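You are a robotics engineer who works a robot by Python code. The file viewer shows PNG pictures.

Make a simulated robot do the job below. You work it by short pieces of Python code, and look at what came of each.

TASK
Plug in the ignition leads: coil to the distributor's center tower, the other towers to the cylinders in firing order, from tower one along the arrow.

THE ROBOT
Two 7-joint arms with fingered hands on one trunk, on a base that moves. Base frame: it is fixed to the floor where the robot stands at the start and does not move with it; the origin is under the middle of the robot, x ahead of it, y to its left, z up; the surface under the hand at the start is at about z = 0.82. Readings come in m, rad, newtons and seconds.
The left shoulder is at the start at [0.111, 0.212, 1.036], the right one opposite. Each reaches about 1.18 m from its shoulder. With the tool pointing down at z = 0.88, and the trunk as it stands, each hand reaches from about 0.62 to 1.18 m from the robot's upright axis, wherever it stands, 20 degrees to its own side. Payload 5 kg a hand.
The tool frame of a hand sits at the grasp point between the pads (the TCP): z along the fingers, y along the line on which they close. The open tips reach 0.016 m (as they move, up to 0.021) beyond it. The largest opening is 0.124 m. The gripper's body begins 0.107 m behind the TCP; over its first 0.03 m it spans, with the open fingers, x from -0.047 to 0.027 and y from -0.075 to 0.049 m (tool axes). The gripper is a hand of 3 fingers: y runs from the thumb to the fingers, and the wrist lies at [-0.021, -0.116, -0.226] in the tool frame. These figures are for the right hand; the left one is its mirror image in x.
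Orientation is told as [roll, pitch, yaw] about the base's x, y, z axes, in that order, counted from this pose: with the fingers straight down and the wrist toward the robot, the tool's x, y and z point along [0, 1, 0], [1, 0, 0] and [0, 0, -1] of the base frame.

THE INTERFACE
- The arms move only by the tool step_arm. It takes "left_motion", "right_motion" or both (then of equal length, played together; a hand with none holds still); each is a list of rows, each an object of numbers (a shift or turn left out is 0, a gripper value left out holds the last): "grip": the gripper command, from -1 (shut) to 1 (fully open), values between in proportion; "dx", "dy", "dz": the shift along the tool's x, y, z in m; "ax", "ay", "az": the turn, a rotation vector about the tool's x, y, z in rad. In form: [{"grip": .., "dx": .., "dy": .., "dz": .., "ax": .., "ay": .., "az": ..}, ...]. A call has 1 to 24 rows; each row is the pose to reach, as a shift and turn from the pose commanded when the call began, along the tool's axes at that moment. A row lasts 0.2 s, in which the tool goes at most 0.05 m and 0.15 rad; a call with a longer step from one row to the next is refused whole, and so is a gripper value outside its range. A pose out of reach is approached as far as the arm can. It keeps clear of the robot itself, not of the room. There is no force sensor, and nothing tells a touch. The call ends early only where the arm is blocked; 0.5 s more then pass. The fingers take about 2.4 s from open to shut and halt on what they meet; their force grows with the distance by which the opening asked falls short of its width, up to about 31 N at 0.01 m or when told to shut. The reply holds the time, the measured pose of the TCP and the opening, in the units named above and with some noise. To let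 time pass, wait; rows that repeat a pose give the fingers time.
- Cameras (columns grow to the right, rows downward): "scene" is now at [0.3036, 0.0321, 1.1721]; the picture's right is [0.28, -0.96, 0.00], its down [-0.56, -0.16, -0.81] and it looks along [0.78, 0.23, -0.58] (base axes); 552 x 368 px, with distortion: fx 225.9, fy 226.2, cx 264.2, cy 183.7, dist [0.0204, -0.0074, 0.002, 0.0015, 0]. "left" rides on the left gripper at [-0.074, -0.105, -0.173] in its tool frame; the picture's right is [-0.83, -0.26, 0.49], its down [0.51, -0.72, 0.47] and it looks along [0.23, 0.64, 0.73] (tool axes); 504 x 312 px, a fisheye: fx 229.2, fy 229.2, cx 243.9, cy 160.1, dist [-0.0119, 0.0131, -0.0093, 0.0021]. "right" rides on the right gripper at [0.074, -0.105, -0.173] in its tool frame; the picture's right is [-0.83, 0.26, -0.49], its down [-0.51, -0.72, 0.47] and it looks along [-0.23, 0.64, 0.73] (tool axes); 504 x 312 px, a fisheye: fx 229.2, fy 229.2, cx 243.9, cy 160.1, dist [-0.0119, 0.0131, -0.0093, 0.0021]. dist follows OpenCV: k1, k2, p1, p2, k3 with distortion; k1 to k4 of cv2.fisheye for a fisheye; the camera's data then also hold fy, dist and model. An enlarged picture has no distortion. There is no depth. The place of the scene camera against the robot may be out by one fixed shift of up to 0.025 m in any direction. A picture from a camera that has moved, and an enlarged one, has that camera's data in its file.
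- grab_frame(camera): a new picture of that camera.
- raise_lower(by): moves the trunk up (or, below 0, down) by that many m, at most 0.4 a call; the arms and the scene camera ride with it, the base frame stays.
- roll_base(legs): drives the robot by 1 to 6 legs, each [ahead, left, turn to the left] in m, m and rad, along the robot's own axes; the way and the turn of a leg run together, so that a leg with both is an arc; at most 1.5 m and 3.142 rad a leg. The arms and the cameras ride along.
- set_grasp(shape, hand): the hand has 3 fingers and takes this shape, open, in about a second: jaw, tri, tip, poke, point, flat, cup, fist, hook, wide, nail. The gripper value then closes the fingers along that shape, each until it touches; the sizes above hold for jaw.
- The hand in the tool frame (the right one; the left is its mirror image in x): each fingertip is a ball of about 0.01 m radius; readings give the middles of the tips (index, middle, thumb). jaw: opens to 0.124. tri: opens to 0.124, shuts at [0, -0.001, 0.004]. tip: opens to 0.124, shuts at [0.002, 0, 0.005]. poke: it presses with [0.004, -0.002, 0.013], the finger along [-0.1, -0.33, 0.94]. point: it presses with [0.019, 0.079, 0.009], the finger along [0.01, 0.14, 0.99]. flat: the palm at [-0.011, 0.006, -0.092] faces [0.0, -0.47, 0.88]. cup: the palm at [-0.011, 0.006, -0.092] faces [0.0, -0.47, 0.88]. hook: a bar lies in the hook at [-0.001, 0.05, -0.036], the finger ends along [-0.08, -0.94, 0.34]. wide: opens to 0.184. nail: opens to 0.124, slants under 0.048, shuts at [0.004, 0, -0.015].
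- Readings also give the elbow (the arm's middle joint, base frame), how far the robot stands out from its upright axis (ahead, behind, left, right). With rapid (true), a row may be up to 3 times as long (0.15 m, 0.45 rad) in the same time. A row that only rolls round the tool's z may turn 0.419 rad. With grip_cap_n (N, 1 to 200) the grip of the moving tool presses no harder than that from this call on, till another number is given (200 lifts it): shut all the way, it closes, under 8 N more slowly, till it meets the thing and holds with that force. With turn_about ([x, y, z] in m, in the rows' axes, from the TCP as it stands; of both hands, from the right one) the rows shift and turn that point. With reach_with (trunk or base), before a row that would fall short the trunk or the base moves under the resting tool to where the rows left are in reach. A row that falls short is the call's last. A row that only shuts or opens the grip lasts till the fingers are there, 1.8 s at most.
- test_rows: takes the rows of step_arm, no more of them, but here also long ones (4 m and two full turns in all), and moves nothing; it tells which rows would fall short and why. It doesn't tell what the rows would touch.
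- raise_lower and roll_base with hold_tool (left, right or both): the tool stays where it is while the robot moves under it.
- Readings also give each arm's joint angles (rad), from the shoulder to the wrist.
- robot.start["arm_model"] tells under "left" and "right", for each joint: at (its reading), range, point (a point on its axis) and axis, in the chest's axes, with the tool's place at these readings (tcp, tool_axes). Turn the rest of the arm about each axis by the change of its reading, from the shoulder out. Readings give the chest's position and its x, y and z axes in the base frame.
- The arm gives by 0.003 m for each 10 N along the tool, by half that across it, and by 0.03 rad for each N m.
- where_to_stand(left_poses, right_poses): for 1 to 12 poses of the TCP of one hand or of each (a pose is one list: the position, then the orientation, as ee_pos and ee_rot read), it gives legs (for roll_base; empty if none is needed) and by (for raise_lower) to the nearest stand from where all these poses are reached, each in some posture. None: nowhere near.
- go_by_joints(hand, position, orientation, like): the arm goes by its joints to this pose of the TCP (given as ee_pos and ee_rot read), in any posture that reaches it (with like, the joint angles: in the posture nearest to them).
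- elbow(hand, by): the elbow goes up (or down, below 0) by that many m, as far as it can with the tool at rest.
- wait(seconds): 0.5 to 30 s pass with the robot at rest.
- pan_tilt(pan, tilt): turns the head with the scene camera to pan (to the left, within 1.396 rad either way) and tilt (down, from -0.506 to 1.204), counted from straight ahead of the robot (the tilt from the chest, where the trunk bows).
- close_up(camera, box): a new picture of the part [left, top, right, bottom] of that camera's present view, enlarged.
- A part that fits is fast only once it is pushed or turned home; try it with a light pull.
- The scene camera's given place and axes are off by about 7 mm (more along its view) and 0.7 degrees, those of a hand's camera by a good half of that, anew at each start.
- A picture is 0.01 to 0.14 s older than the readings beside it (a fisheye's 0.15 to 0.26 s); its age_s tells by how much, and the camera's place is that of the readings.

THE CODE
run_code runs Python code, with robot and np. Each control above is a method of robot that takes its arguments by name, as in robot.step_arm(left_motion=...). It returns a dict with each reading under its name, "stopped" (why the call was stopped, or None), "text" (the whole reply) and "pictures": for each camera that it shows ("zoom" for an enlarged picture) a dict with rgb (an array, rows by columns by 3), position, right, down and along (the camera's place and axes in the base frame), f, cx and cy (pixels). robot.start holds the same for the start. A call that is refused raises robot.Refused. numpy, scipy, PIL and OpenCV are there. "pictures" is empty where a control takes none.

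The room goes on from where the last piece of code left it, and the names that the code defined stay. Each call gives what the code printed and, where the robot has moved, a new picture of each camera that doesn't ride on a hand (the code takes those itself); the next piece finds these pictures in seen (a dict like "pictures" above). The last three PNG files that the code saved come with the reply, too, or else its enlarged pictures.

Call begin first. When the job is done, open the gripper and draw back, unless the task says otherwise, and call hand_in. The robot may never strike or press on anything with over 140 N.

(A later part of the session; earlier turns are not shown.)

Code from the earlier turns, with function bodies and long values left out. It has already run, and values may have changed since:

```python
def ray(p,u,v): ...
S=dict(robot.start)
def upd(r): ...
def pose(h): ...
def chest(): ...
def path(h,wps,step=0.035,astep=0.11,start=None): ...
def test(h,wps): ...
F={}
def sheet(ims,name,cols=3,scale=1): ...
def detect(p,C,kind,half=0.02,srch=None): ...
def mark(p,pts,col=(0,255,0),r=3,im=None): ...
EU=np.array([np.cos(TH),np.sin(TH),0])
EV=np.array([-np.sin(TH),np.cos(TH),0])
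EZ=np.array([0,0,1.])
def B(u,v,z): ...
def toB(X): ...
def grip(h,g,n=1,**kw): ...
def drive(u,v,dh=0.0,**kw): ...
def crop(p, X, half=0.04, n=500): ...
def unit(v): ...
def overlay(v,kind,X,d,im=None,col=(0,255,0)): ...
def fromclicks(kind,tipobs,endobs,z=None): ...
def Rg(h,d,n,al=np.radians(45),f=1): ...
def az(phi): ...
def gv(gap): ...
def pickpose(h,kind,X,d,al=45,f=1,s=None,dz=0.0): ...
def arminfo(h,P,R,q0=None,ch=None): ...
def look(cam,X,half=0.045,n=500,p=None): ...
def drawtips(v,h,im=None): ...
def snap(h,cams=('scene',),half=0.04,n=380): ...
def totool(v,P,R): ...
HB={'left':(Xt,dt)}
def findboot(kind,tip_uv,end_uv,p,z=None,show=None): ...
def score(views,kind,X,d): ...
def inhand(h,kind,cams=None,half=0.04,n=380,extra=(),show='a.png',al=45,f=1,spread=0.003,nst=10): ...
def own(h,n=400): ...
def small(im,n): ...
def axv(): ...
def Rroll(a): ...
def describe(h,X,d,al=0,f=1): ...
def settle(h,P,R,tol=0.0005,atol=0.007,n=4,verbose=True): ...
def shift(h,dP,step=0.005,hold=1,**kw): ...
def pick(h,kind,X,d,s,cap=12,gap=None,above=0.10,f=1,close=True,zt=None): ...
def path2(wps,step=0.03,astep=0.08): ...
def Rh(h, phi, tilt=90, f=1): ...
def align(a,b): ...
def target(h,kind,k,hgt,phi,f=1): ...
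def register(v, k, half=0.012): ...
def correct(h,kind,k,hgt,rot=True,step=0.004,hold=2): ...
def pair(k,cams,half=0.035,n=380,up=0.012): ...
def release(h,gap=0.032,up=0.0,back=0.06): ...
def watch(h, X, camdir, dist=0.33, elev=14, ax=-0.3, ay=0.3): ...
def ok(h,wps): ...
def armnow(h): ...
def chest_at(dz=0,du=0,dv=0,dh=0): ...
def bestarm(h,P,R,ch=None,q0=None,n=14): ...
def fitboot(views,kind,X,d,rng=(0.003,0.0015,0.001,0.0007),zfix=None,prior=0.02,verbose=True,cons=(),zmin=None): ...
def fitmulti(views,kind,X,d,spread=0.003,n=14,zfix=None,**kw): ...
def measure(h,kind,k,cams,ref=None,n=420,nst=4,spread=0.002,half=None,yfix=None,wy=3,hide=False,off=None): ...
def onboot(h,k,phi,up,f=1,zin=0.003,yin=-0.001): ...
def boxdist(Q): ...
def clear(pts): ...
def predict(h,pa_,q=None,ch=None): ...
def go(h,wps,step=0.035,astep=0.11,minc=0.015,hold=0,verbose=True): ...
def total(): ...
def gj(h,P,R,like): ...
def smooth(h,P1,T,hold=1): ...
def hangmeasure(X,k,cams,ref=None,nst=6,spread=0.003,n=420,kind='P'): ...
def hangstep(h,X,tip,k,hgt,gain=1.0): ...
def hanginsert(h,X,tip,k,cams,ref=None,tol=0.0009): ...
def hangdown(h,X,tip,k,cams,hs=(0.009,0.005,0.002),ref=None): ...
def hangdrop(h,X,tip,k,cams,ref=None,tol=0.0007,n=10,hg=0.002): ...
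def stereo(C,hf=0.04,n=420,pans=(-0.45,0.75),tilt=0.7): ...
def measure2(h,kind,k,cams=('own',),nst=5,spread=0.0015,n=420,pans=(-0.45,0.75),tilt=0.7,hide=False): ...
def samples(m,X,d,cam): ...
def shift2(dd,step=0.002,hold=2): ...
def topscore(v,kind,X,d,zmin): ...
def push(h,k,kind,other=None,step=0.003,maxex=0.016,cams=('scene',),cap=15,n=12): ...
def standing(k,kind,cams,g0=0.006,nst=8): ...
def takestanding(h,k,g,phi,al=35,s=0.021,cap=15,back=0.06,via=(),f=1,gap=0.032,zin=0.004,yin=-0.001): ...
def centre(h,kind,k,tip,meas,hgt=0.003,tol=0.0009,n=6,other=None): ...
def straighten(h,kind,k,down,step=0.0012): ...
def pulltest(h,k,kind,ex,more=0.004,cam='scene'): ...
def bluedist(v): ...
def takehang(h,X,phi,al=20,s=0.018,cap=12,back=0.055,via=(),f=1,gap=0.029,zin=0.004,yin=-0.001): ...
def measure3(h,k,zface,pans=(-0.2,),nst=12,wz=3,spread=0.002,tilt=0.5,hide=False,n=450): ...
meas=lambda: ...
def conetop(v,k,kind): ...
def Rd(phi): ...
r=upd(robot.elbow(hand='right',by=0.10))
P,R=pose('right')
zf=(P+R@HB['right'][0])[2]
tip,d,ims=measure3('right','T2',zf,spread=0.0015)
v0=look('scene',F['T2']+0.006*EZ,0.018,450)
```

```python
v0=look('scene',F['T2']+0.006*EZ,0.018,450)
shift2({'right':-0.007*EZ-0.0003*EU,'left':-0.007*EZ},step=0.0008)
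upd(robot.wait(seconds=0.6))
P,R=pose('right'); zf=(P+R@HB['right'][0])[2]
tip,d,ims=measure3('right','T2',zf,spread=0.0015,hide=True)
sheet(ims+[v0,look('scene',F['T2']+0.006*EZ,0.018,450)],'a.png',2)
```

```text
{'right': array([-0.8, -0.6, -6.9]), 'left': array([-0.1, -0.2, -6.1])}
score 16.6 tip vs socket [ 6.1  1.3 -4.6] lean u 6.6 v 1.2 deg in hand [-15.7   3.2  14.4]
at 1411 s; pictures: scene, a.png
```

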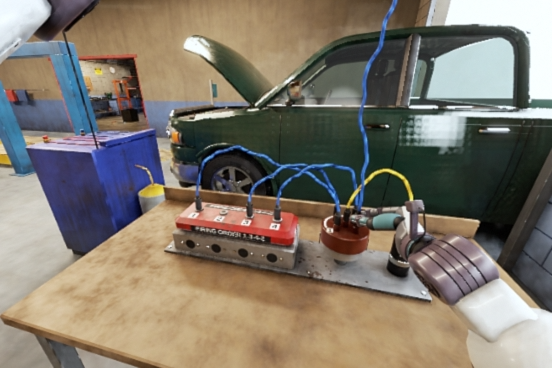

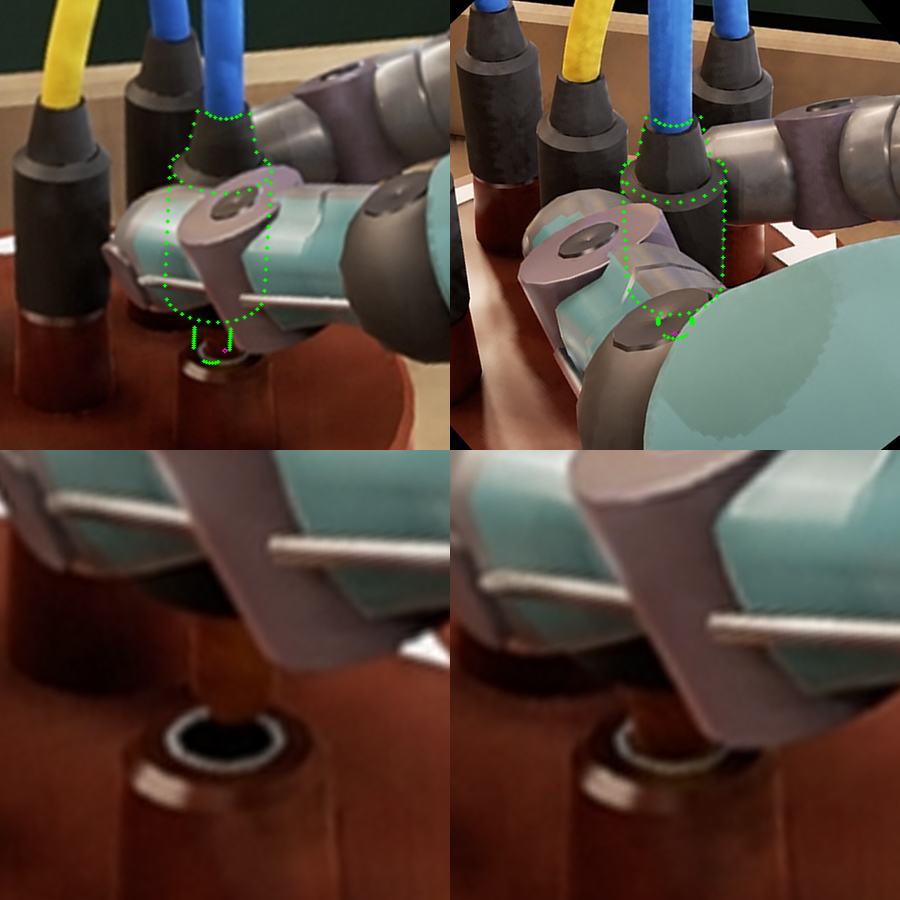

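```python
print('gap now',conetop(pair('T2',('scene',),0.04,380,0.02)[0],'T2','P'))
shift2({'right':-0.0035*EZ,'left':-0.004*EZ},step=0.001)
ims,ex=push('right','T2','P',other='left',cap=18,maxex=0.010,cams=('scene',))
sheet(ims[-5:]+[look('right',F['T2']+0.02*EZ,0.04,380)],'a.png',3); print(armnow('right'))
```

```text
gap now 0.00940000000000004
{'right': array([ 0.7, -0.8, -3.7]), 'left': array([ 0.4,  0.1, -6. ])}
{'right': array([-1.4, -0. , -1.7]), 'left': array([-1.4, -1.6, -1.4])}
gap 4.7 excess 1.2
{'right': array([ 0.9,  0.7, -0.6]), 'left': array([ 0.8, -0. , -1. ])}
gap 3.9 excess 3.6
{'right': array([-0.7, -0.9,  0.2]), 'left': array([ 0.2,  1. , -1.4])}
gap 2.9 excess 6.8
{'right': array([ 0.8,  1.1, -4.9]), 'left': array([-0.6, -0.3, -2.9])}
gap -1.0 excess 4.7
0.0347981589475722
at 1420 s; pictures: scene, a.png
```

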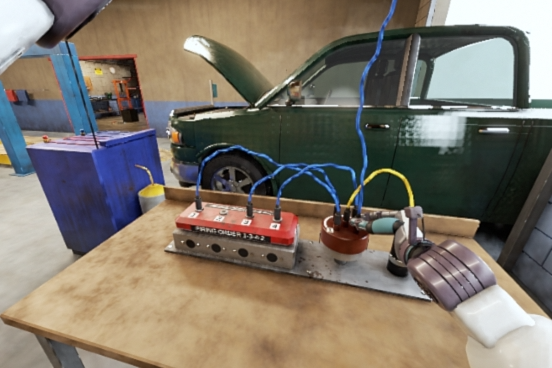

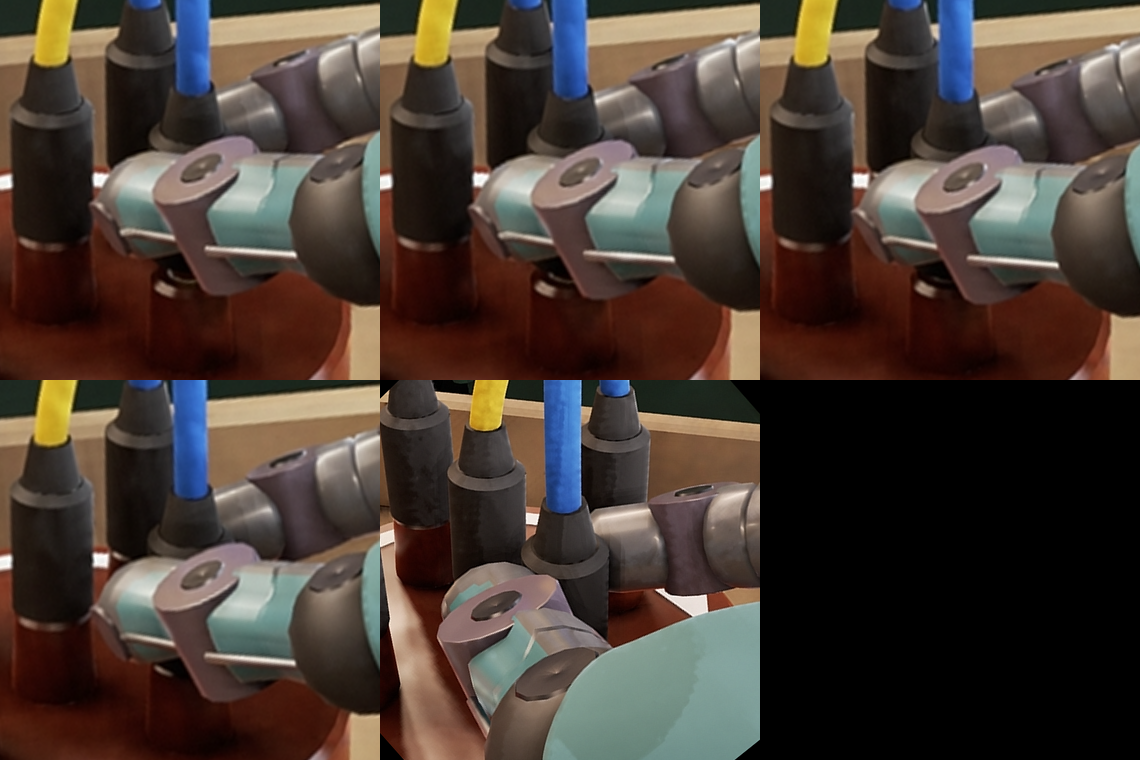

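```python
v=pulltest('right','T2','P',ex,more=0.004,cam='scene')
release('right',0.028)
upd(robot.wait(seconds=0.6))
v2=look('scene',F['T2']+0.02*EZ,0.04,380); print(conetop(v2,'T2','P'))
sheet([v,v2,look('right',F['T2']+0.02*EZ,0.04,380)],'a.png',3); print(toB(pose('right')[0]),toB(pose('left')[0]))
```

```text
{'right': array([-0.5,  0.2, -0.7])}
{'right': array([ 0.3, -0.6,  0.9])}
{'right': array([1. , 0.2, 1.4])}
gap pressed -0.0010999999999999873 after pull -0.00039999999999998544
-0.000599999999999986
[-0.0675 -0.0737  1.013 ] [-0.0315 -0.0297  1.6581]
at 1430 s; pictures: scene, a.png
```

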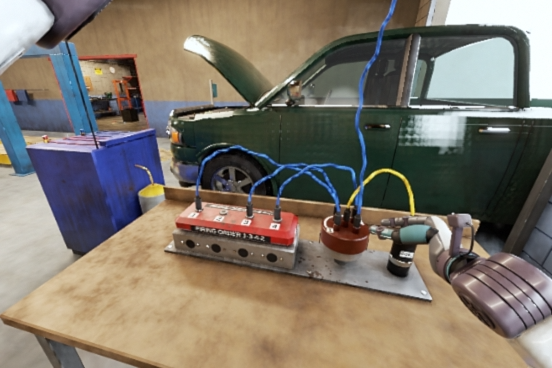

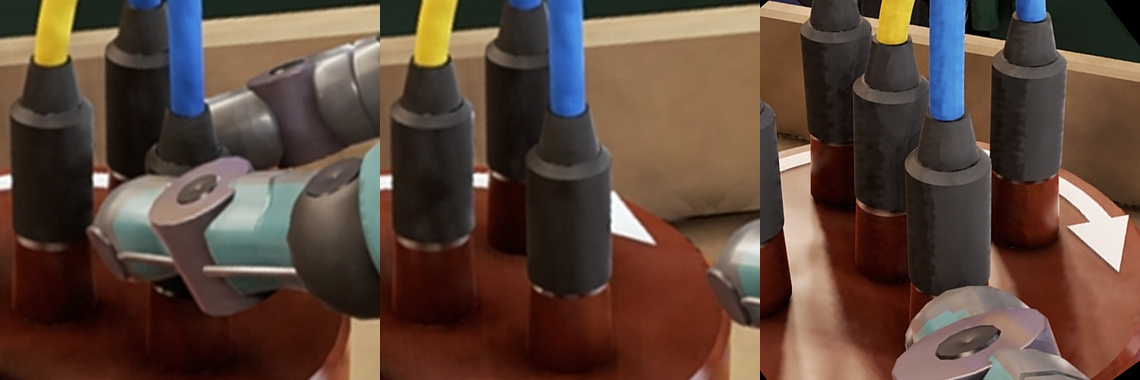

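```python
P,R=pose('right'); go('right',[(B(-0.14,-0.14,1.05),R),(B(-0.20,-0.22,1.12),R)],step=0.025)
r=upd(robot.raise_lower(by=0.16,hold_tool='left')); print(r['stopped'],chest()[0],toB(pose('left')[0]))
upd(robot.pan_tilt(pan=0.1,tilt=0.5))
wl=[(B(-0.04,0.09,1.59),Rh('left',-115,-55)),(B(-0.07,0.21,1.48),Rh('left',-75,-15)),(B(-0.09,0.31,1.33),Rh('left',-45,25))]
print(test('left',wl))
for i in range(1,4): print(predict('left',path('left',wl[:i])))
```

```text
right at [-0.1994 -0.2211  1.1211] err [ 0.6 -1.1  1.1] gap 0.0259 clear 0.263 q [ 0.71  1.23  0.04  2.4   0.68 -0.9   2.13]
None [ 0.0362 -0.0648  1.345 ] [-0.031  -0.0303  1.6557]
every row is in reach
left fingertips at the last pose, as now bent (base frame): [[0.73, 0.375, 1.331], [0.711, 0.386, 1.322], [0.702, 0.349, 1.327]]
(0.621014494496545, np.float64(2.7466135623065256e-05), array([ 2.2984,  0.1964, -1.3756,  1.2323,  0.8038, -1.7337,  0.035 ]))
(0.561795698320311, np.float64(3.191770220978658e-05), array([ 2.1371,  0.4273, -1.22  ,  1.3312,  0.9797, -1.9769,  0.8274]))
(0.4397201865347133, np.float64(3.191770220978658e-05), array([ 1.7181,  0.8455, -0.991 ,  1.8531,  0.8919, -1.7373,  1.6903]))
at 1437 s; pictures: scene
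```

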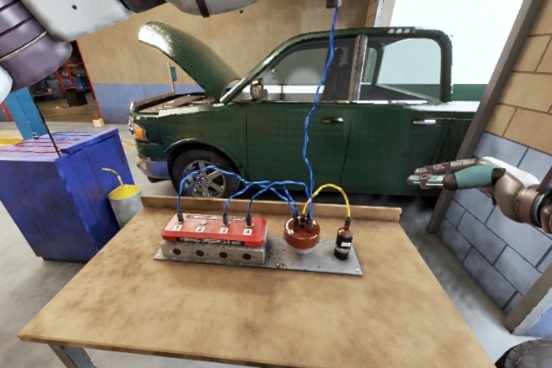

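```python
go('left',wl,step=0.022,astep=0.08)
upd(robot.wait(seconds=0.6)); v1=look('scene',B(-0.04,0.15,1.2),0.3,600)
r=drive(-0.88,0.28,0,hold_tool='left'); print(r['stopped'],toB(pose('left')[0]),toB(pose('right')[0]),S['left_joint angles'])
wl2=[(B(-0.11,0.36,1.17),Rh('left',-30,62)),(B(-0.08,0.38,1.07),Rh('left',-15,90)),target('left','S','C2',0.010,-15)]
print(test('left',wl2))
for i in range(1,4): print(predict('left',path('left',wl2[:i])))
sheet([v1,own('left')],'a.png',2)
```

```text
left at [-0.0899  0.3109  1.333 ] err [0.1 0.9 3. ] gap 0.0138 clear 0.509 q [ 2.    0.92 -1.37  1.85  1.05 -1.56  1.8 ]
base [-0.8798  0.2837 -0.007 ]
None [-0.0895  0.3107  1.3313] [-0.2037 -0.0093  1.2805] [2.009, 0.546, -1.386, 1.763, 0.997, -1.712, 2.039]
every row is in reach
left fingertips at the last pose, as now bent (base frame): [[0.778, 0.474, 1.038], [0.777, 0.475, 1.014], [0.777, 0.439, 1.026]]
(0.3209357373048938, np.float64(4.921565961625457e-05), array([ 1.6331,  0.7534, -1.5195,  2.1224,  0.2059, -1.5575,  2.8253]))
(0.13878847422942264, np.float64(0.0001773056234160909), array([ 0.9003,  0.5082, -1.0255,  1.8543, -0.7492, -1.44  ,  2.972 ]))
(0.09222038287283911, np.float64(0.0001773056234160909), array([ 0.8316,  0.3544, -0.8387,  1.5968, -0.8677, -1.1937,  2.972 ]))
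at 1452 s; pictures: scene, a.png
```

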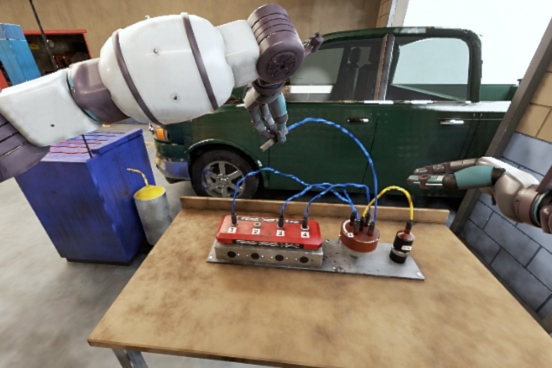

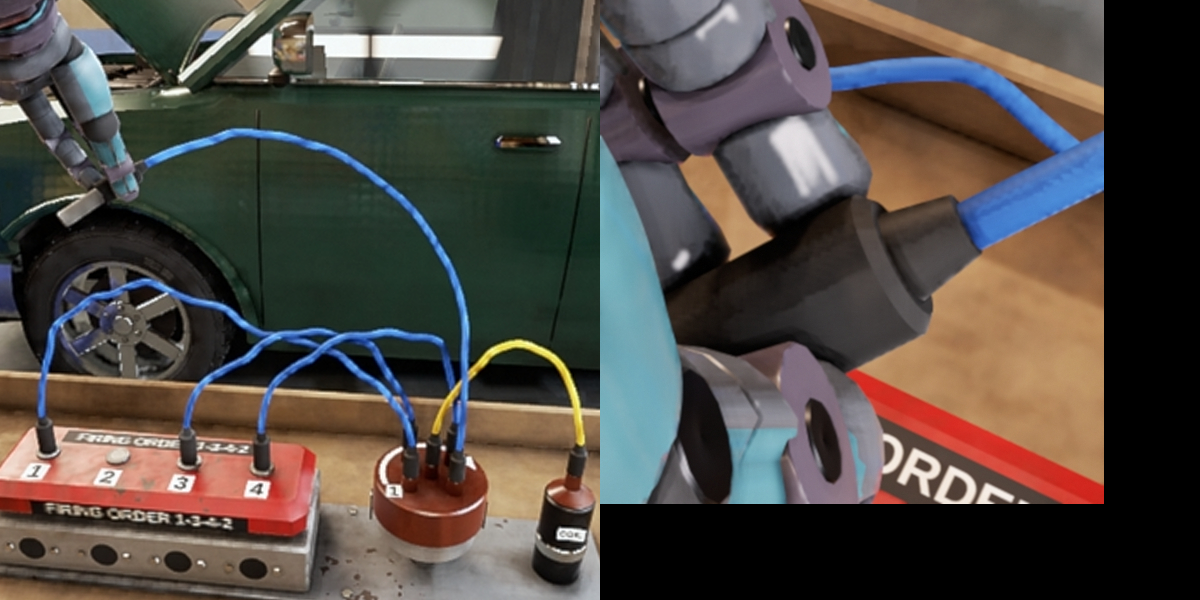

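```python
go('left',wl2[:2],step=0.015,astep=0.07)
upd(robot.wait(seconds=0.6)); v1=look('scene',B(-0.04,0.2,1.1),0.3,700)
Pw,Rw=watch('right',F['C2']+0.03*EZ,52,0.45,12); print(toB(Pw))
ww=[(B(-0.24,0.06,1.13),Rw),(Pw,Rw)]
print(test('right',ww)); print(predict('right',path('right',ww)))
sheet([v1,own('left')],'a.png',2)
```

```text
left at [-0.0816  0.3812  1.0709] err [-1.6  1.2  0.9] gap 0.013 clear 0.139 q [ 0.9   0.51 -1.03  1.86 -0.75 -1.44  2.97]
[-0.1186  0.1544  0.9892]
every row is in reach
right fingertips at the last pose, as now bent (base frame): [[0.749, 0.213, 0.989], [0.716, 0.152, 0.982], [0.7, 0.215, 0.989]]
(0.09321793868953865, np.float64(0.0001897539655302457), array([ 0.5129,  0.579 , -0.3999,  1.746 ,  1.1946, -0.2825,  0.9832]))
at 1457 s; pictures: scene, a.png
```

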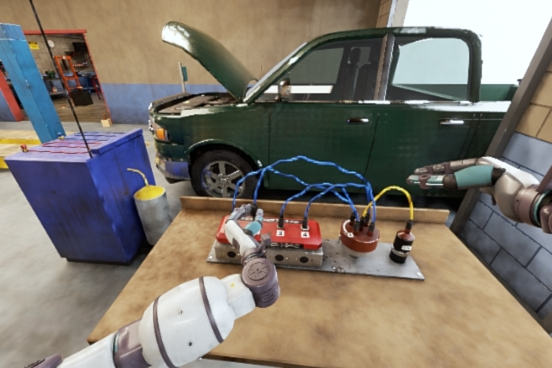

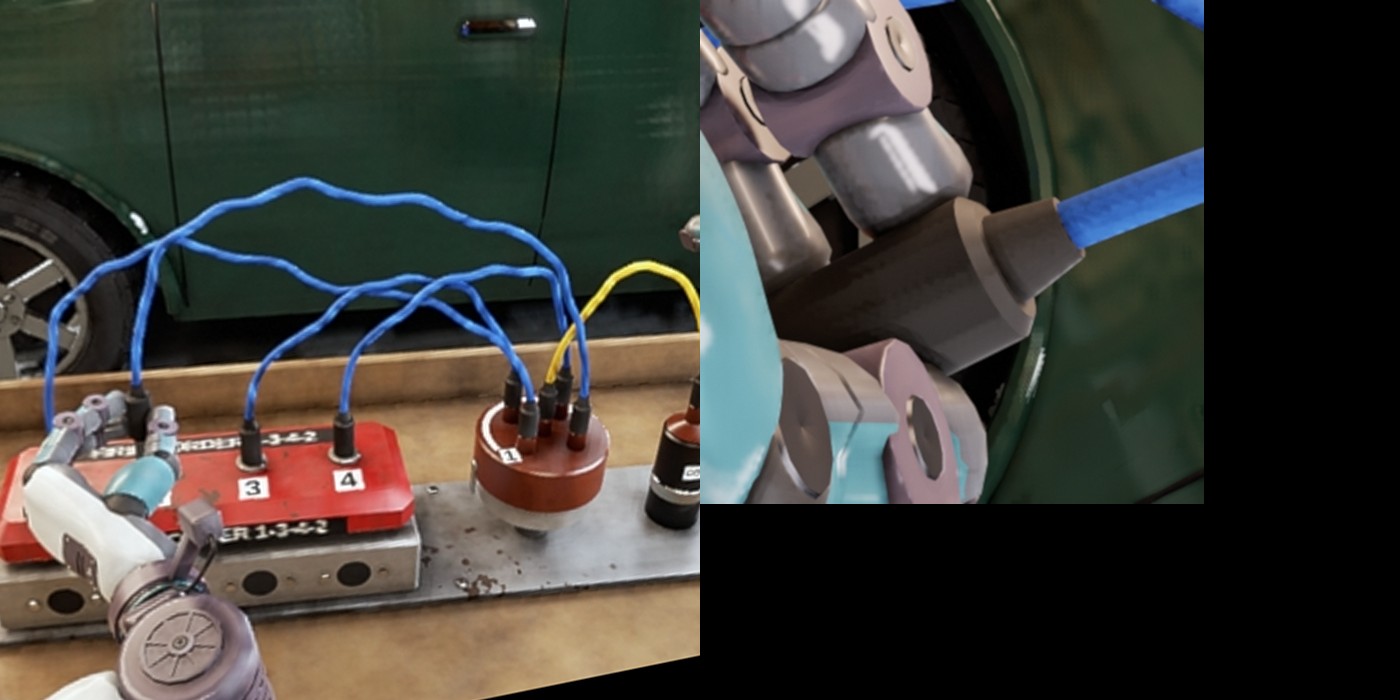

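```python
Pt,Rt=target('left','S','C2',0.012,-18)
go('left',[(Pt+0.01*EZ-0.02*EU,Rt),(Pt,Rt)],step=0.012,hold=1)
go('right',ww,step=0.03)
upd(robot.wait(seconds=0.6))
tip,d,ims=measure('left','S','C2',('scene','right'),ref=(None,None),nst=8,spread=0.003)
vr=look('right',F['C2'],0.025,420)
sheet(ims+[mark(vr,[F['C2']],(255,0,255),2)],'a.png',3)
```

```text
left at [-0.0033  0.3814  1.0274] err [ 1.9 -0.5 -0.6] gap 0.013 clear 0.091 q [ 0.8   0.35 -0.79  1.6  -0.88 -1.11  2.95]
right at [-0.1172  0.1545  0.9887] err [ 1.4  0.2 -0.5] gap 0.0259 clear 0.091 q [ 0.51  0.57 -0.39  1.74  1.23 -0.28  0.94]
score 21.5 tip vs socket (u,v,z) mm [ 1.5 -1.2 13. ] lean u -1.5 v 1.2 deg
in hand: face x 18.2; axis y,z at index (-1.2,6.6) middle (-1.0,5.8); tilt y 0.6 z -1.9 deg; gap 15.2
at 1463 s; pictures: scene, a.png
```

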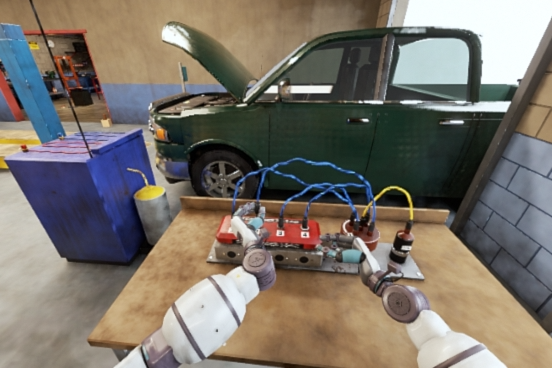

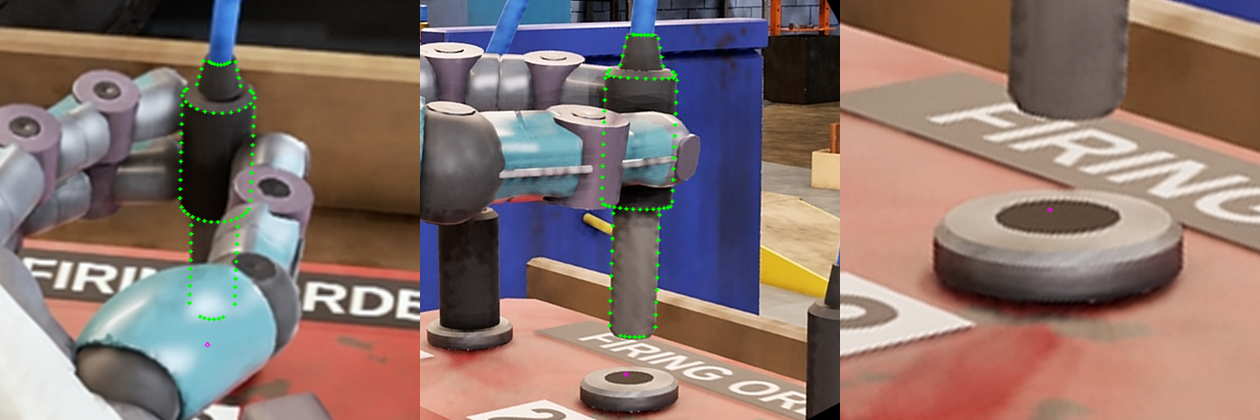

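```python
def register(v,k,half=0.012):
    uv,s,rad,vis,P=detect(v,F[k],'C' if k[0]=='C' and k!='CO' else 'T',half)
    o,d=ray(v,*uv); e=F[k]-o; e=e-d*(e@d); q=dict(v)
    if s>0.2 and np.linalg.norm(e)<0.003: q['position']=v['position']+e
    print('[%s %.2f %.1fmm]'%(k,s,np.linalg.norm(e)*1000),end=' '); return q
correct('left','S','C2',0.006); upd(robot.wait(seconds=0.5))
meas=lambda:measure('left','S','C2',('scene','right'),ref=(None,'C2'),nst=6,spread=0.0015)
tip,d,ims=meas()
tip,ims,okc=centre('left','S','C2',tip,meas,hgt=0.002,tol=0.0008)
print(okc); sheet(ims+[look('right',F['C2'],0.025,420)],'a.png',3)
```

```text
by readings: tip [-0.8  1.3  4.9] lean 0.1 -0.1
[C2 0.61 1.4mm] score 22.8 tip vs socket (u,v,z) mm [-1.3 -0.3  7.5] lean u 0.2 v 0.1 deg
in hand: face x 15.6; axis y,z at index (-3.1,6.6) middle (-2.7,5.8); tilt y 0.8 z -1.9 deg; gap 15.2
[C2 0.52 1.6mm] score 21.8 tip vs socket (u,v,z) mm [0.8 0.4 3.2] lean u 0.6 v 0.6 deg
in hand: face x 16.6; axis y,z at index (-1.9,6.9) middle (-1.3,6.2); tilt y 1.4 z -1.6 deg; gap 15.2
[C2 0.42 2.4mm] score 14.5 tip vs socket (u,v,z) mm [3.6 0.3 2.9] lean u 3.5 v 0.5 deg
in hand: face x 15.9; axis y,z at index (-1.9,5.6) middle (-1.0,6.1); tilt y 2.2 z 1.2 deg; gap 15.2
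[C2 0.36 1.4mm] score 19.6 tip vs socket (u,v,z) mm [-5.2 -0.8 -0.5] lean u 0.4 v 0.4 deg
in hand: face x 17.6; axis y,z at index (-4.1,4.5) middle (-3.6,3.8); tilt y 1.2 z -1.8 deg; gap 15.2
[C2 0.50 1.9mm] score 22.6 tip vs socket (u,v,z) mm [ 0.8 -0.2  3.3] lean u 0.4 v 0.3 deg
in hand: face x 16.6; axis y,z at index (-2.2,5.5) middle (-1.8,4.8); tilt y 1.1 z -1.7 deg; gap 15.2
True
at 1471 s; pictures: scene, a.png
```

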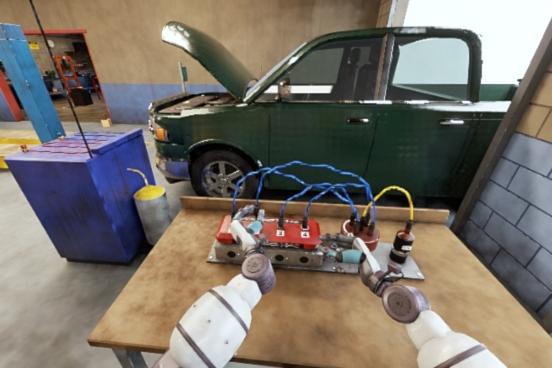

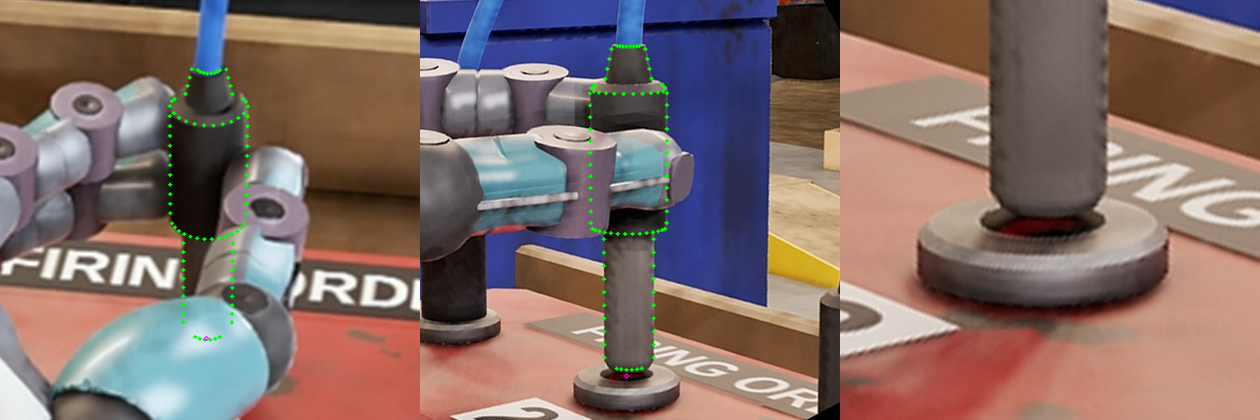

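```python
print(shift('left',-0.0085*EZ-0.0006*EU,step=0.0007,hold=2)*1000)
upd(robot.wait(seconds=0.5))
tip,d,ims=measure('left','S','C2',('scene','right'),ref=(None,None),nst=6,spread=0.0015,hide=True)
sheet(ims+[look('right',F['C2'],0.025,420)],'a.png',3)
```

```text
[-0.8  1.1 -9.2]
score 19.8 tip vs socket (u,v,z) mm [-1.2  0.1 -6.4] lean u 0.4 v -0.4 deg
in hand: face x 17.1; axis y,z at index (-2.7,4.0) middle (-2.5,3.4); tilt y 0.4 z -1.5 deg; gap 14.7
at 1474 s; pictures: scene, a.png
```

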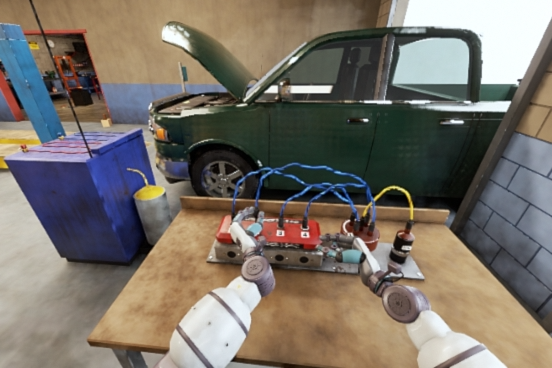

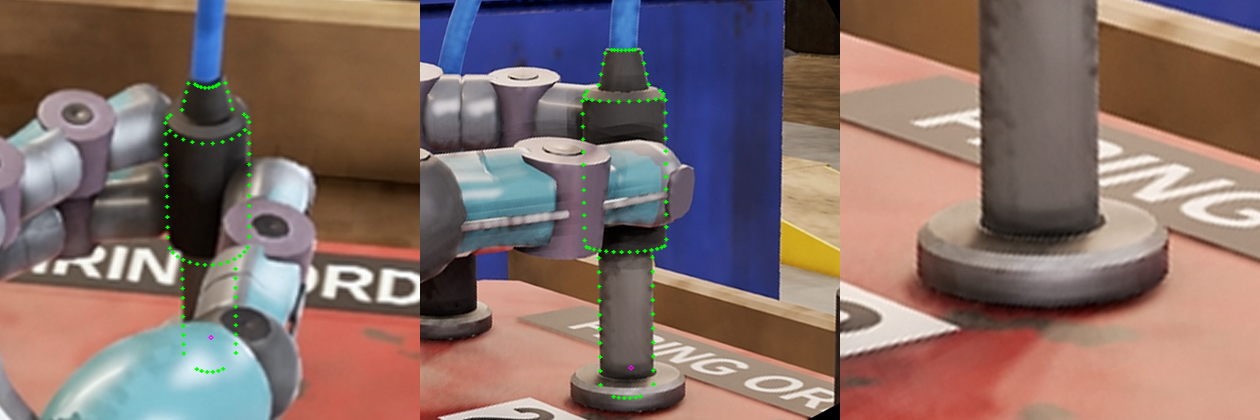

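```python
print(shift('left',-0.008*EZ+0.0005*EU,step=0.0012,hold=2)*1000)
print(shift('left',-0.008*EZ,step=0.0012,hold=2)*1000)
upd(robot.wait(seconds=0.5))
tip,d,ims=measure('left','S','C2',('scene','right'),ref=(None,None),nst=6,spread=0.0015,hide=True)
sheet(ims+[look('right',F['C2']+0.03*EZ,0.07,420)],'a.png',3)
```

```text
[-0.1 -0.5 -8. ]
[-0.6 -0.9 -7.2]
score 17.7 tip vs socket (u,v,z) mm [ -1.2  -0.2 -20.6] lean u 0.3 v -0.3 deg
in hand: face x 16.2; axis y,z at index (-1.8,4.9) middle (-1.6,4.1); tilt y 0.5 z -1.9 deg; gap 13.4
at 1479 s; pictures: scene, a.png
```

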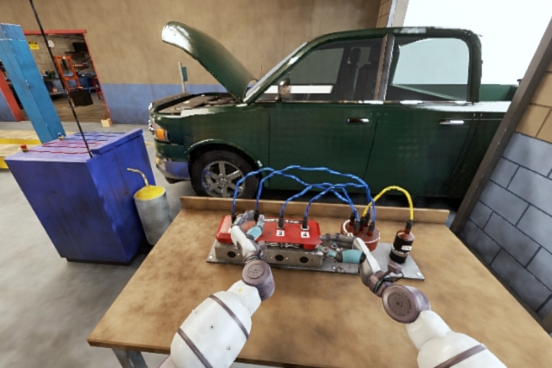

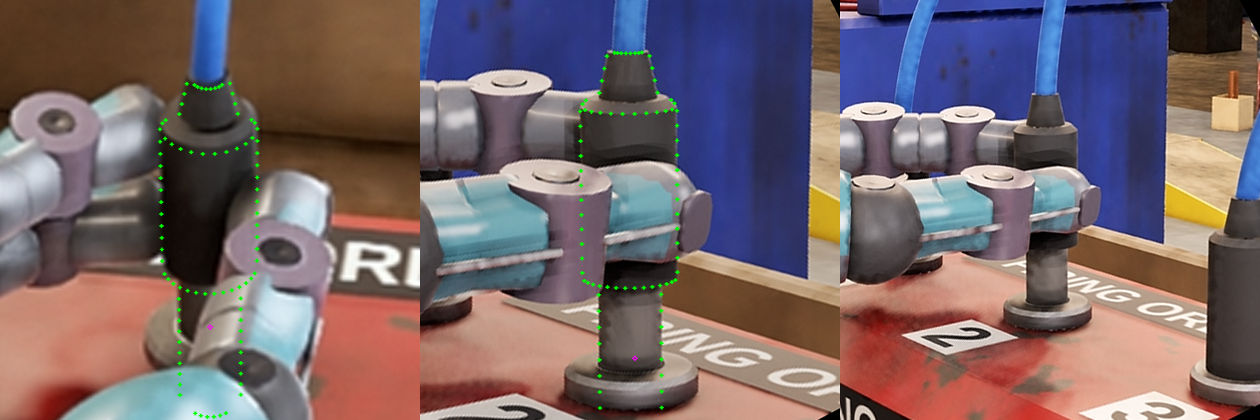

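```python
print(shift('left',-0.0035*EZ+0.0005*EU,step=0.001,hold=2)*1000)
release('left',0.034,back=0.07)
P,R=pose('left')
go('left',[(P-0.05*EU+0.04*EZ,R)],step=0.02)
upd(robot.set_grasp(shape='tip',hand='left'))
grip('left',gv(0.036))
upd(robot.wait(seconds=0.5))
Xs,ds,ims=standing('C2','S',('scene','right'),g0=0.016)
sheet(ims,'a.png',2)
Rq=Rg('left',-EZ,az(-18),np.radians(30)); Pq=F['C2']+EZ*(0.016+0.028)-Rq@np.array([0,-0.001,0.004])
wq=[(Pq-az(-18)*0.05+0.02*EZ,Rq),(Pq,Rq)]
print(test('left',wq),predict('left',path('left',wq)))
```

```text
[-0.3  0.3 -1. ]
left at [-0.1215  0.4048  1.039 ] err [ 1.3 -0.6  1.7] gap 0.0342 clear 0.107 q [ 0.44  0.24 -0.48  1.92 -1.02 -0.96  2.74]
score 23.1 face vs socket [-1.2 -0.3 16.5] lean u -0.0 v 0.2
every row is in reach
left fingertips at the last pose, as now bent (base frame): [[0.782, 0.487, 1.0], [0.72, 0.458, 1.018], [0.777, 0.431, 1.0]] (0.11277419858021734, np.float64(5.113114139894593e-05), array([ 0.7602,  0.1595, -0.4998,  1.6736, -0.5228, -1.2796,  2.1342]))
at 1490 s; pictures: scene, a.png
```

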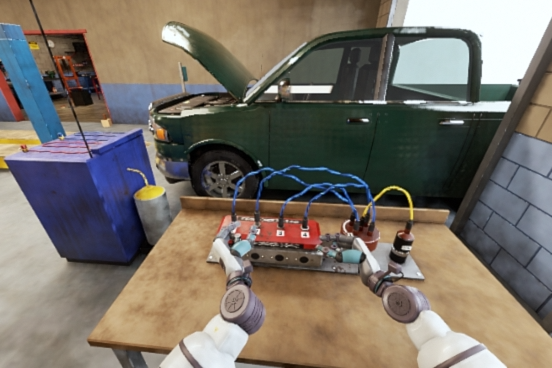

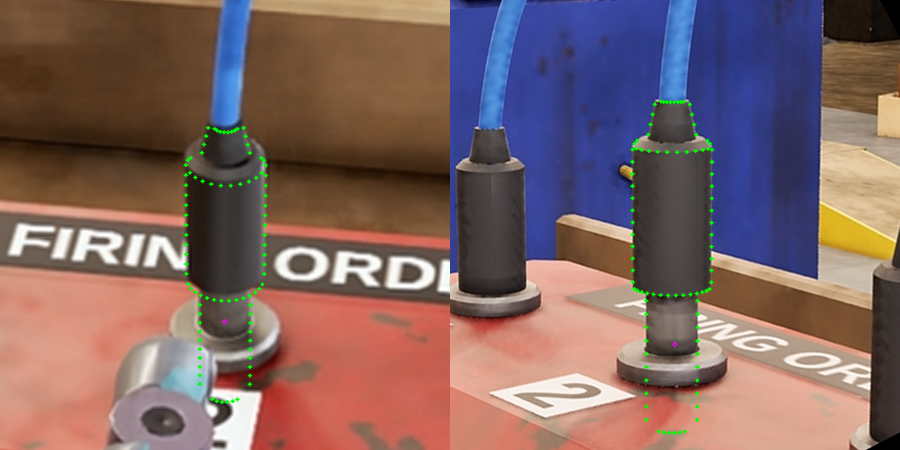

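```python
takestanding('left','C2',0.0165,-18,al=30,s=0.028,gap=0.036,back=0.05)
ims,ex=push('left','C2','S',cap=18,maxex=0.014,step=0.004,cams=('right',))
sheet(ims[-6:],'a.png',3)
```

```text
left at [-0.0516  0.3974  1.0218] err [-0.4 -0.1 -1.6] gap 0.0376 clear 0.127 q [ 0.7   0.2  -0.49  1.84 -0.5  -1.36  2.09]
left at [-0.0031  0.3816  1.0045] err [ 0.5 -0.4  1.1] gap 0.0376 clear 0.115 q [ 0.78  0.2  -0.55  1.68 -0.5  -1.31  2.18]
left settled [np.float64(1.3), np.float64(1.1), np.float64(1.6)] err [-0.8 -0.2 -0.5] 0.006 gap 0.0376 elbow [-0.58  0.57  0.94]
0.0182 [-0.0032  0.0171  0.0052  0.0121 -0.0048 -0.0679 -0.0001 -0.0175  0.0024] [-0.5 -0.5 -0.8]
{'left': array([-1.2,  0.6, -0.3])}
gap 14.8 excess 3.7
{'left': array([ 1.5,  0. , -0.5])}
gap 14.5 excess 7.3
{'left': array([-2.4,  0.2, -1.3])}
gap 14.2 excess 10.0
{'left': array([ 2. , -1.1, -5.5])}
gap 9.2 excess 8.4
{'left': array([ 0.3, -0.6, -3.9])}
gap 5.4 excess 8.4
{'left': array([-1.5,  1. , -2.8])}
gap 2.0 excess 9.5
{'left': array([ 1.4,  0.8, -4.1])}
gap -1.8 excess 9.4
at 1510 s; pictures: scene, a.png
```

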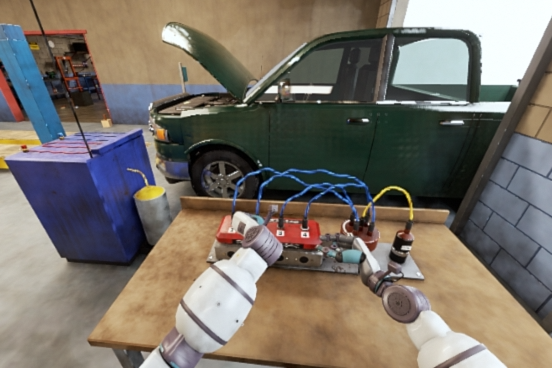

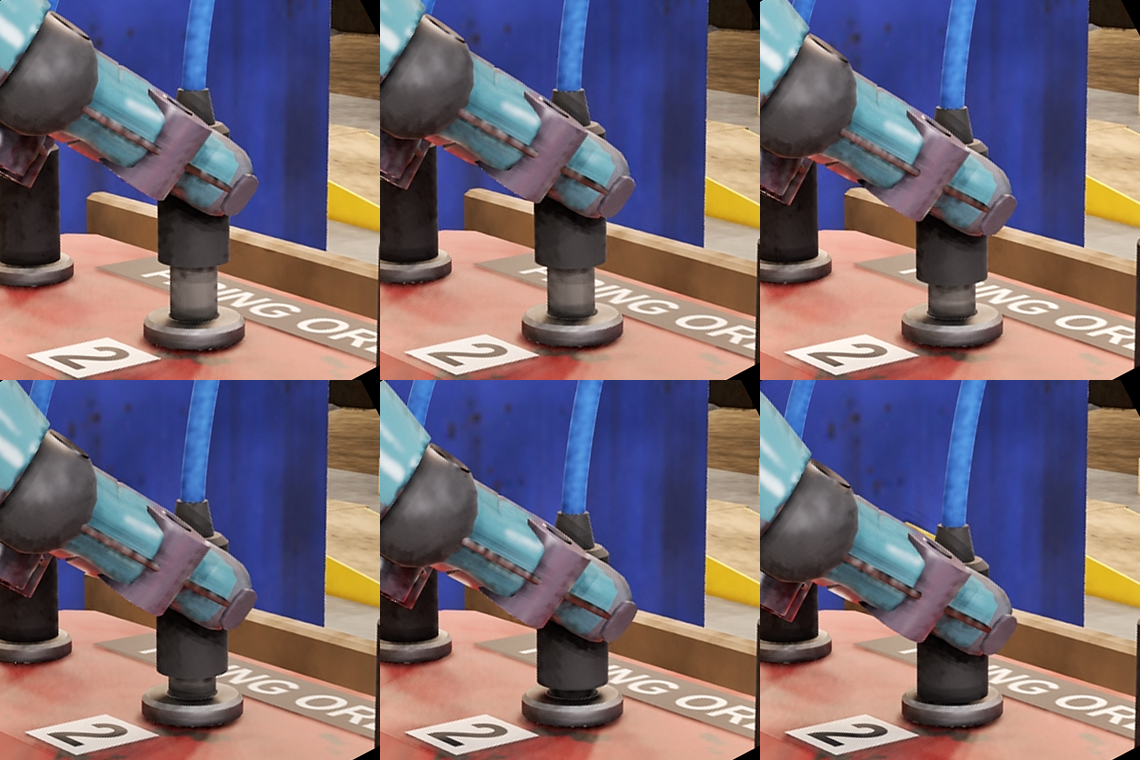

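```python
v=pulltest('left','C2','S',ex,more=0.005,cam='right')
release('left',0.036,back=0.07)
upd(robot.wait(seconds=0.5)); v2=pair('C2',('right',),0.055,380,0.035)[0]
P,R=pose('left'); go('left',[(P-0.09*EU+0.06*EZ+0.03*EV,R),(B(-0.20,0.62,1.15),R)],step=0.03)
upd(robot.wait(seconds=0.5))
sheet([v,v2,look('right',B(0,0.35,0.99),0.12,380)],'a.png',3)
```

```text
{'left': array([-1.3, -0.5, -1.6])}
{'left': array([ 1.8, -0.6,  3. ])}
{'left': array([ 0.2, -0.3,  4.6])}
gap pressed -0.0016999999999999888 after pull -0.001399999999999988
left at [-0.1986  0.6232  1.1488] err [ 1.4  3.2 -1.2] gap 0.0334 clear 0.262 q [ 0.49  0.64 -0.1   2.34 -0.03 -1.51  1.98]
at 1523 s; pictures: scene, a.png
```

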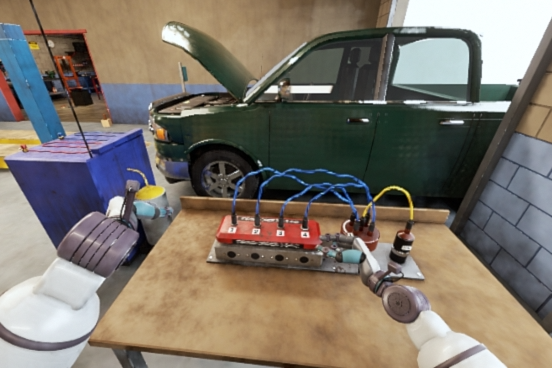

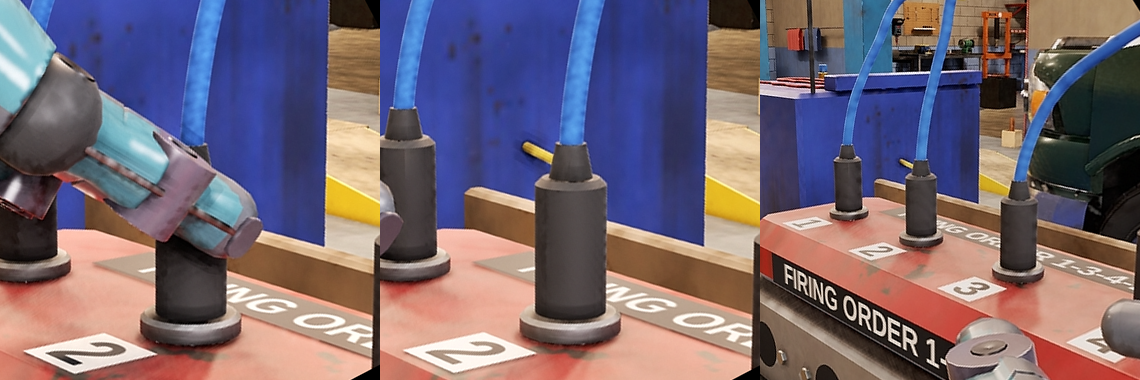

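```python
ims=[look('right',F[k]+0.028*EZ,0.042,300) for k in('C1','C2','C3','C4')]
P,R=pose('right')
Pw2,Rw2=watch('right',B(0,-0.05,1.0),18,0.40,8); print(toB(Pw2))
go('right',[(P-0.08*EU+0.03*EZ,R),(Pw2,Rw2)],step=0.03); upd(robot.wait(seconds=0.8))
ims+=[look('right',F[k]+0.016*EZ,0.032,300) for k in('T1','T3','TC','T4','T2','CO')]
ims+=[look('right',F['TC']+0.015*EZ,0.06,300),look('scene',F['TC']+0.015*EZ,0.06,300)]
sheet(ims,'a.png',4)
```

```text
[-0.1765 -0.1557  0.9779]
right at [-0.1759 -0.1553  0.9778] err [ 0.6  0.4 -0.1] gap 0.0259 clear 0.091 q [ 0.15  0.42  0.23  1.82  0.85 -0.25  1.16]
at 1527 s; pictures: scene, a.png
```

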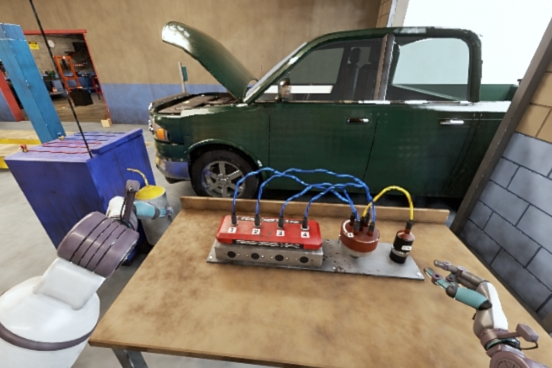

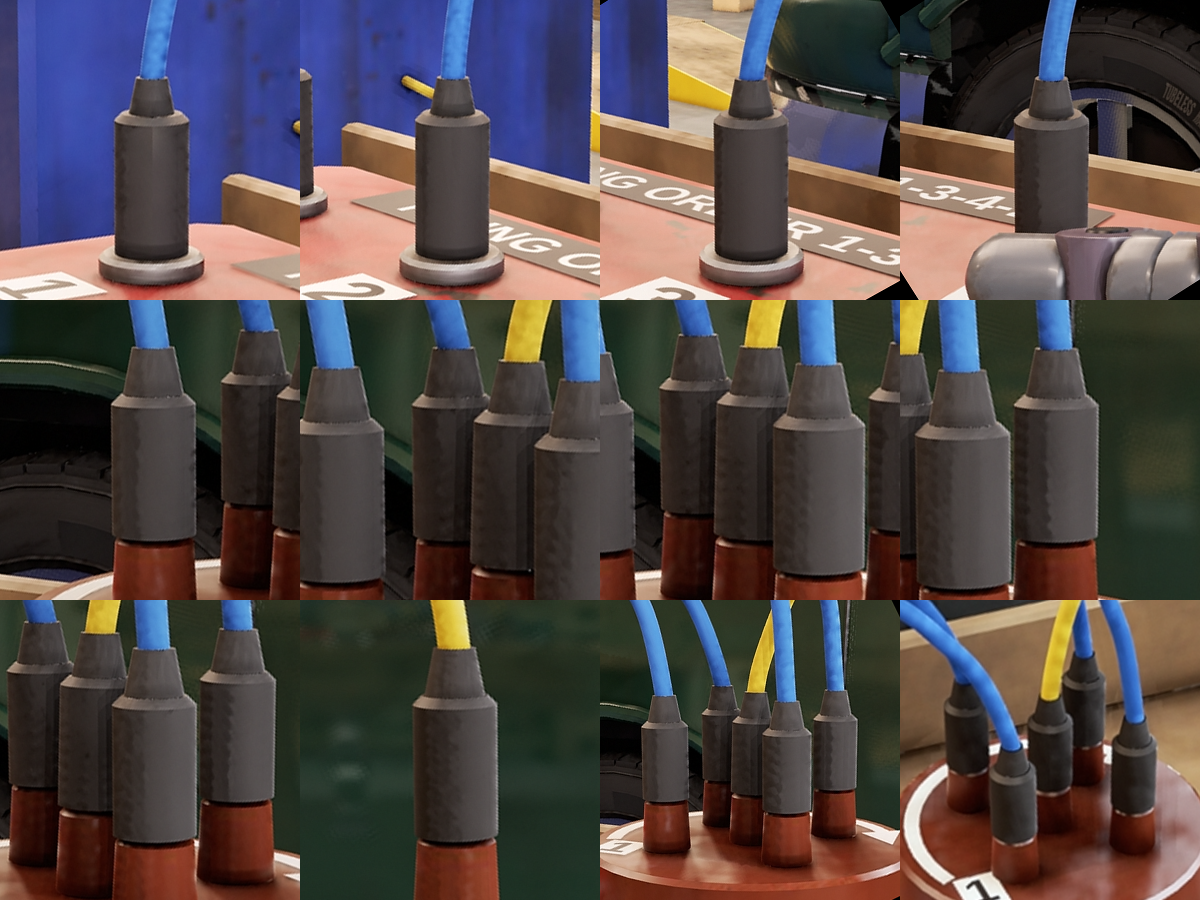

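```python
P,R=pose('right'); go('right',[(B(-0.24,-0.20,1.12),R)],step=0.03)
grip('right',1,2); grip('left',1,2)
drive(-0.98,0.20,0)
upd(robot.pan_tilt(pan=0.0,tilt=0.5)); upd(robot.wait(seconds=3))
print(S['left_finger_gap'],S['right_finger_gap'],toB(pose('left')[0]),toB(pose('right')[0]))
for k in('C1','C2','C3','C4'): print(k,'gap mm %.1f'%(1000*conetop(look('scene',F[k]+0.03*EZ,0.05,400),k,'S')))
sheet([look('scene',B(0,0.30,1.05),0.24,750),look('scene',B(0,0.0,1.05),0.22,750)],'a.png',2)
```

```text
right at [-0.2394 -0.2013  1.1215] err [ 0.6 -1.3  1.5] gap 0.0259 clear 0.241 q [ 0.1   0.47  0.47  2.09  0.84 -0.54  1.33]
base [-0.9767  0.2001 -0.008 ]
0.1132 0.1106 [-0.299   0.542   1.1491] [-0.3423 -0.282   1.1202]
C1 gap mm -0.2
C2 gap mm 0.3
C3 gap mm -0.1
C4 gap mm 0.2
at 1550 s; pictures: scene, a.png
```

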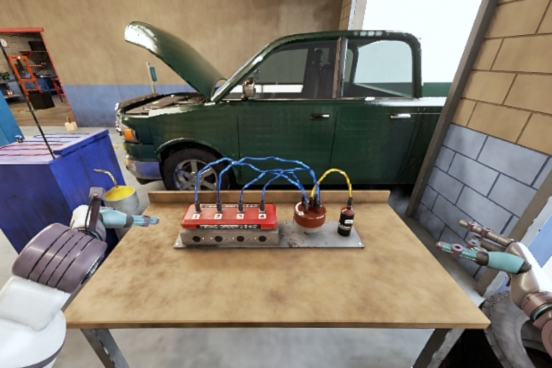

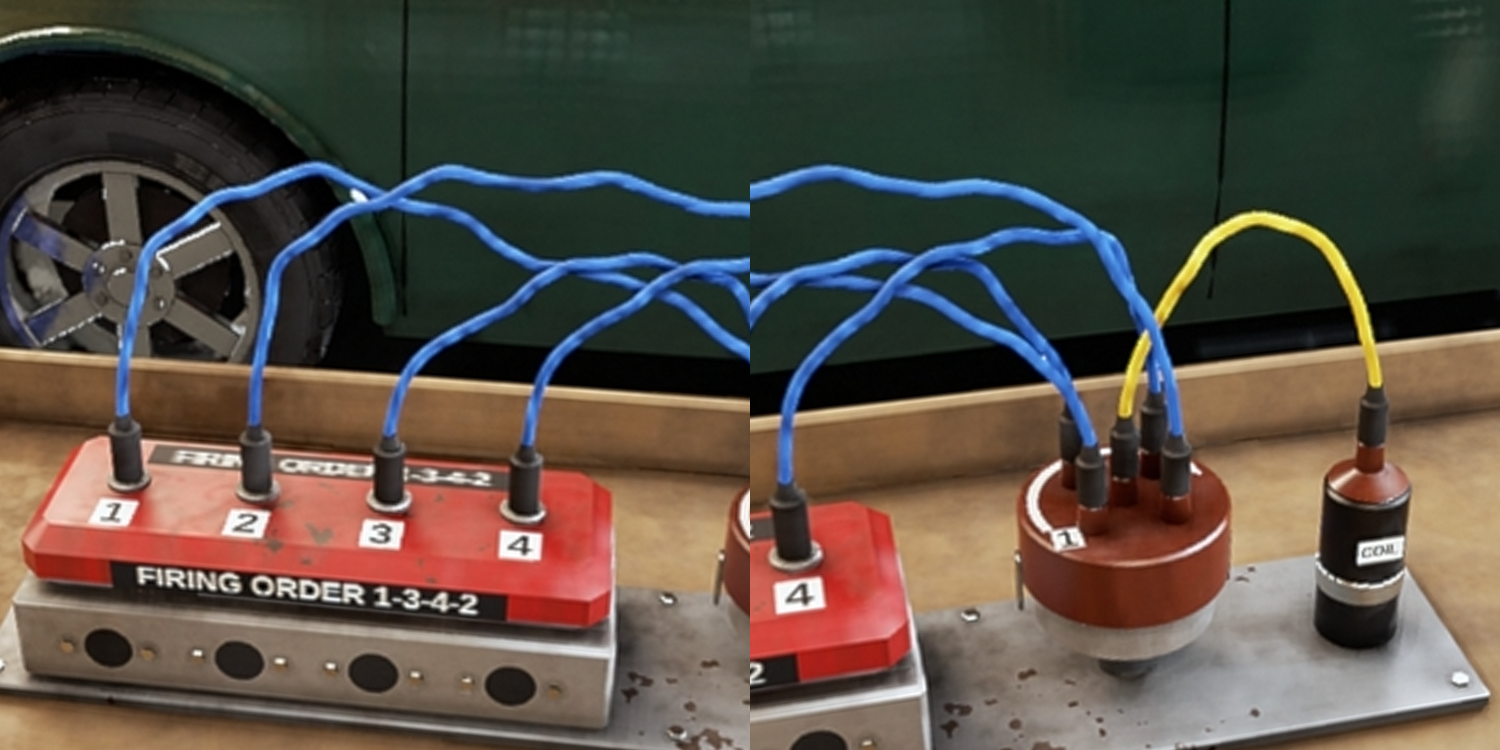

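Request:
hand_in()

```text
Handed in.
```

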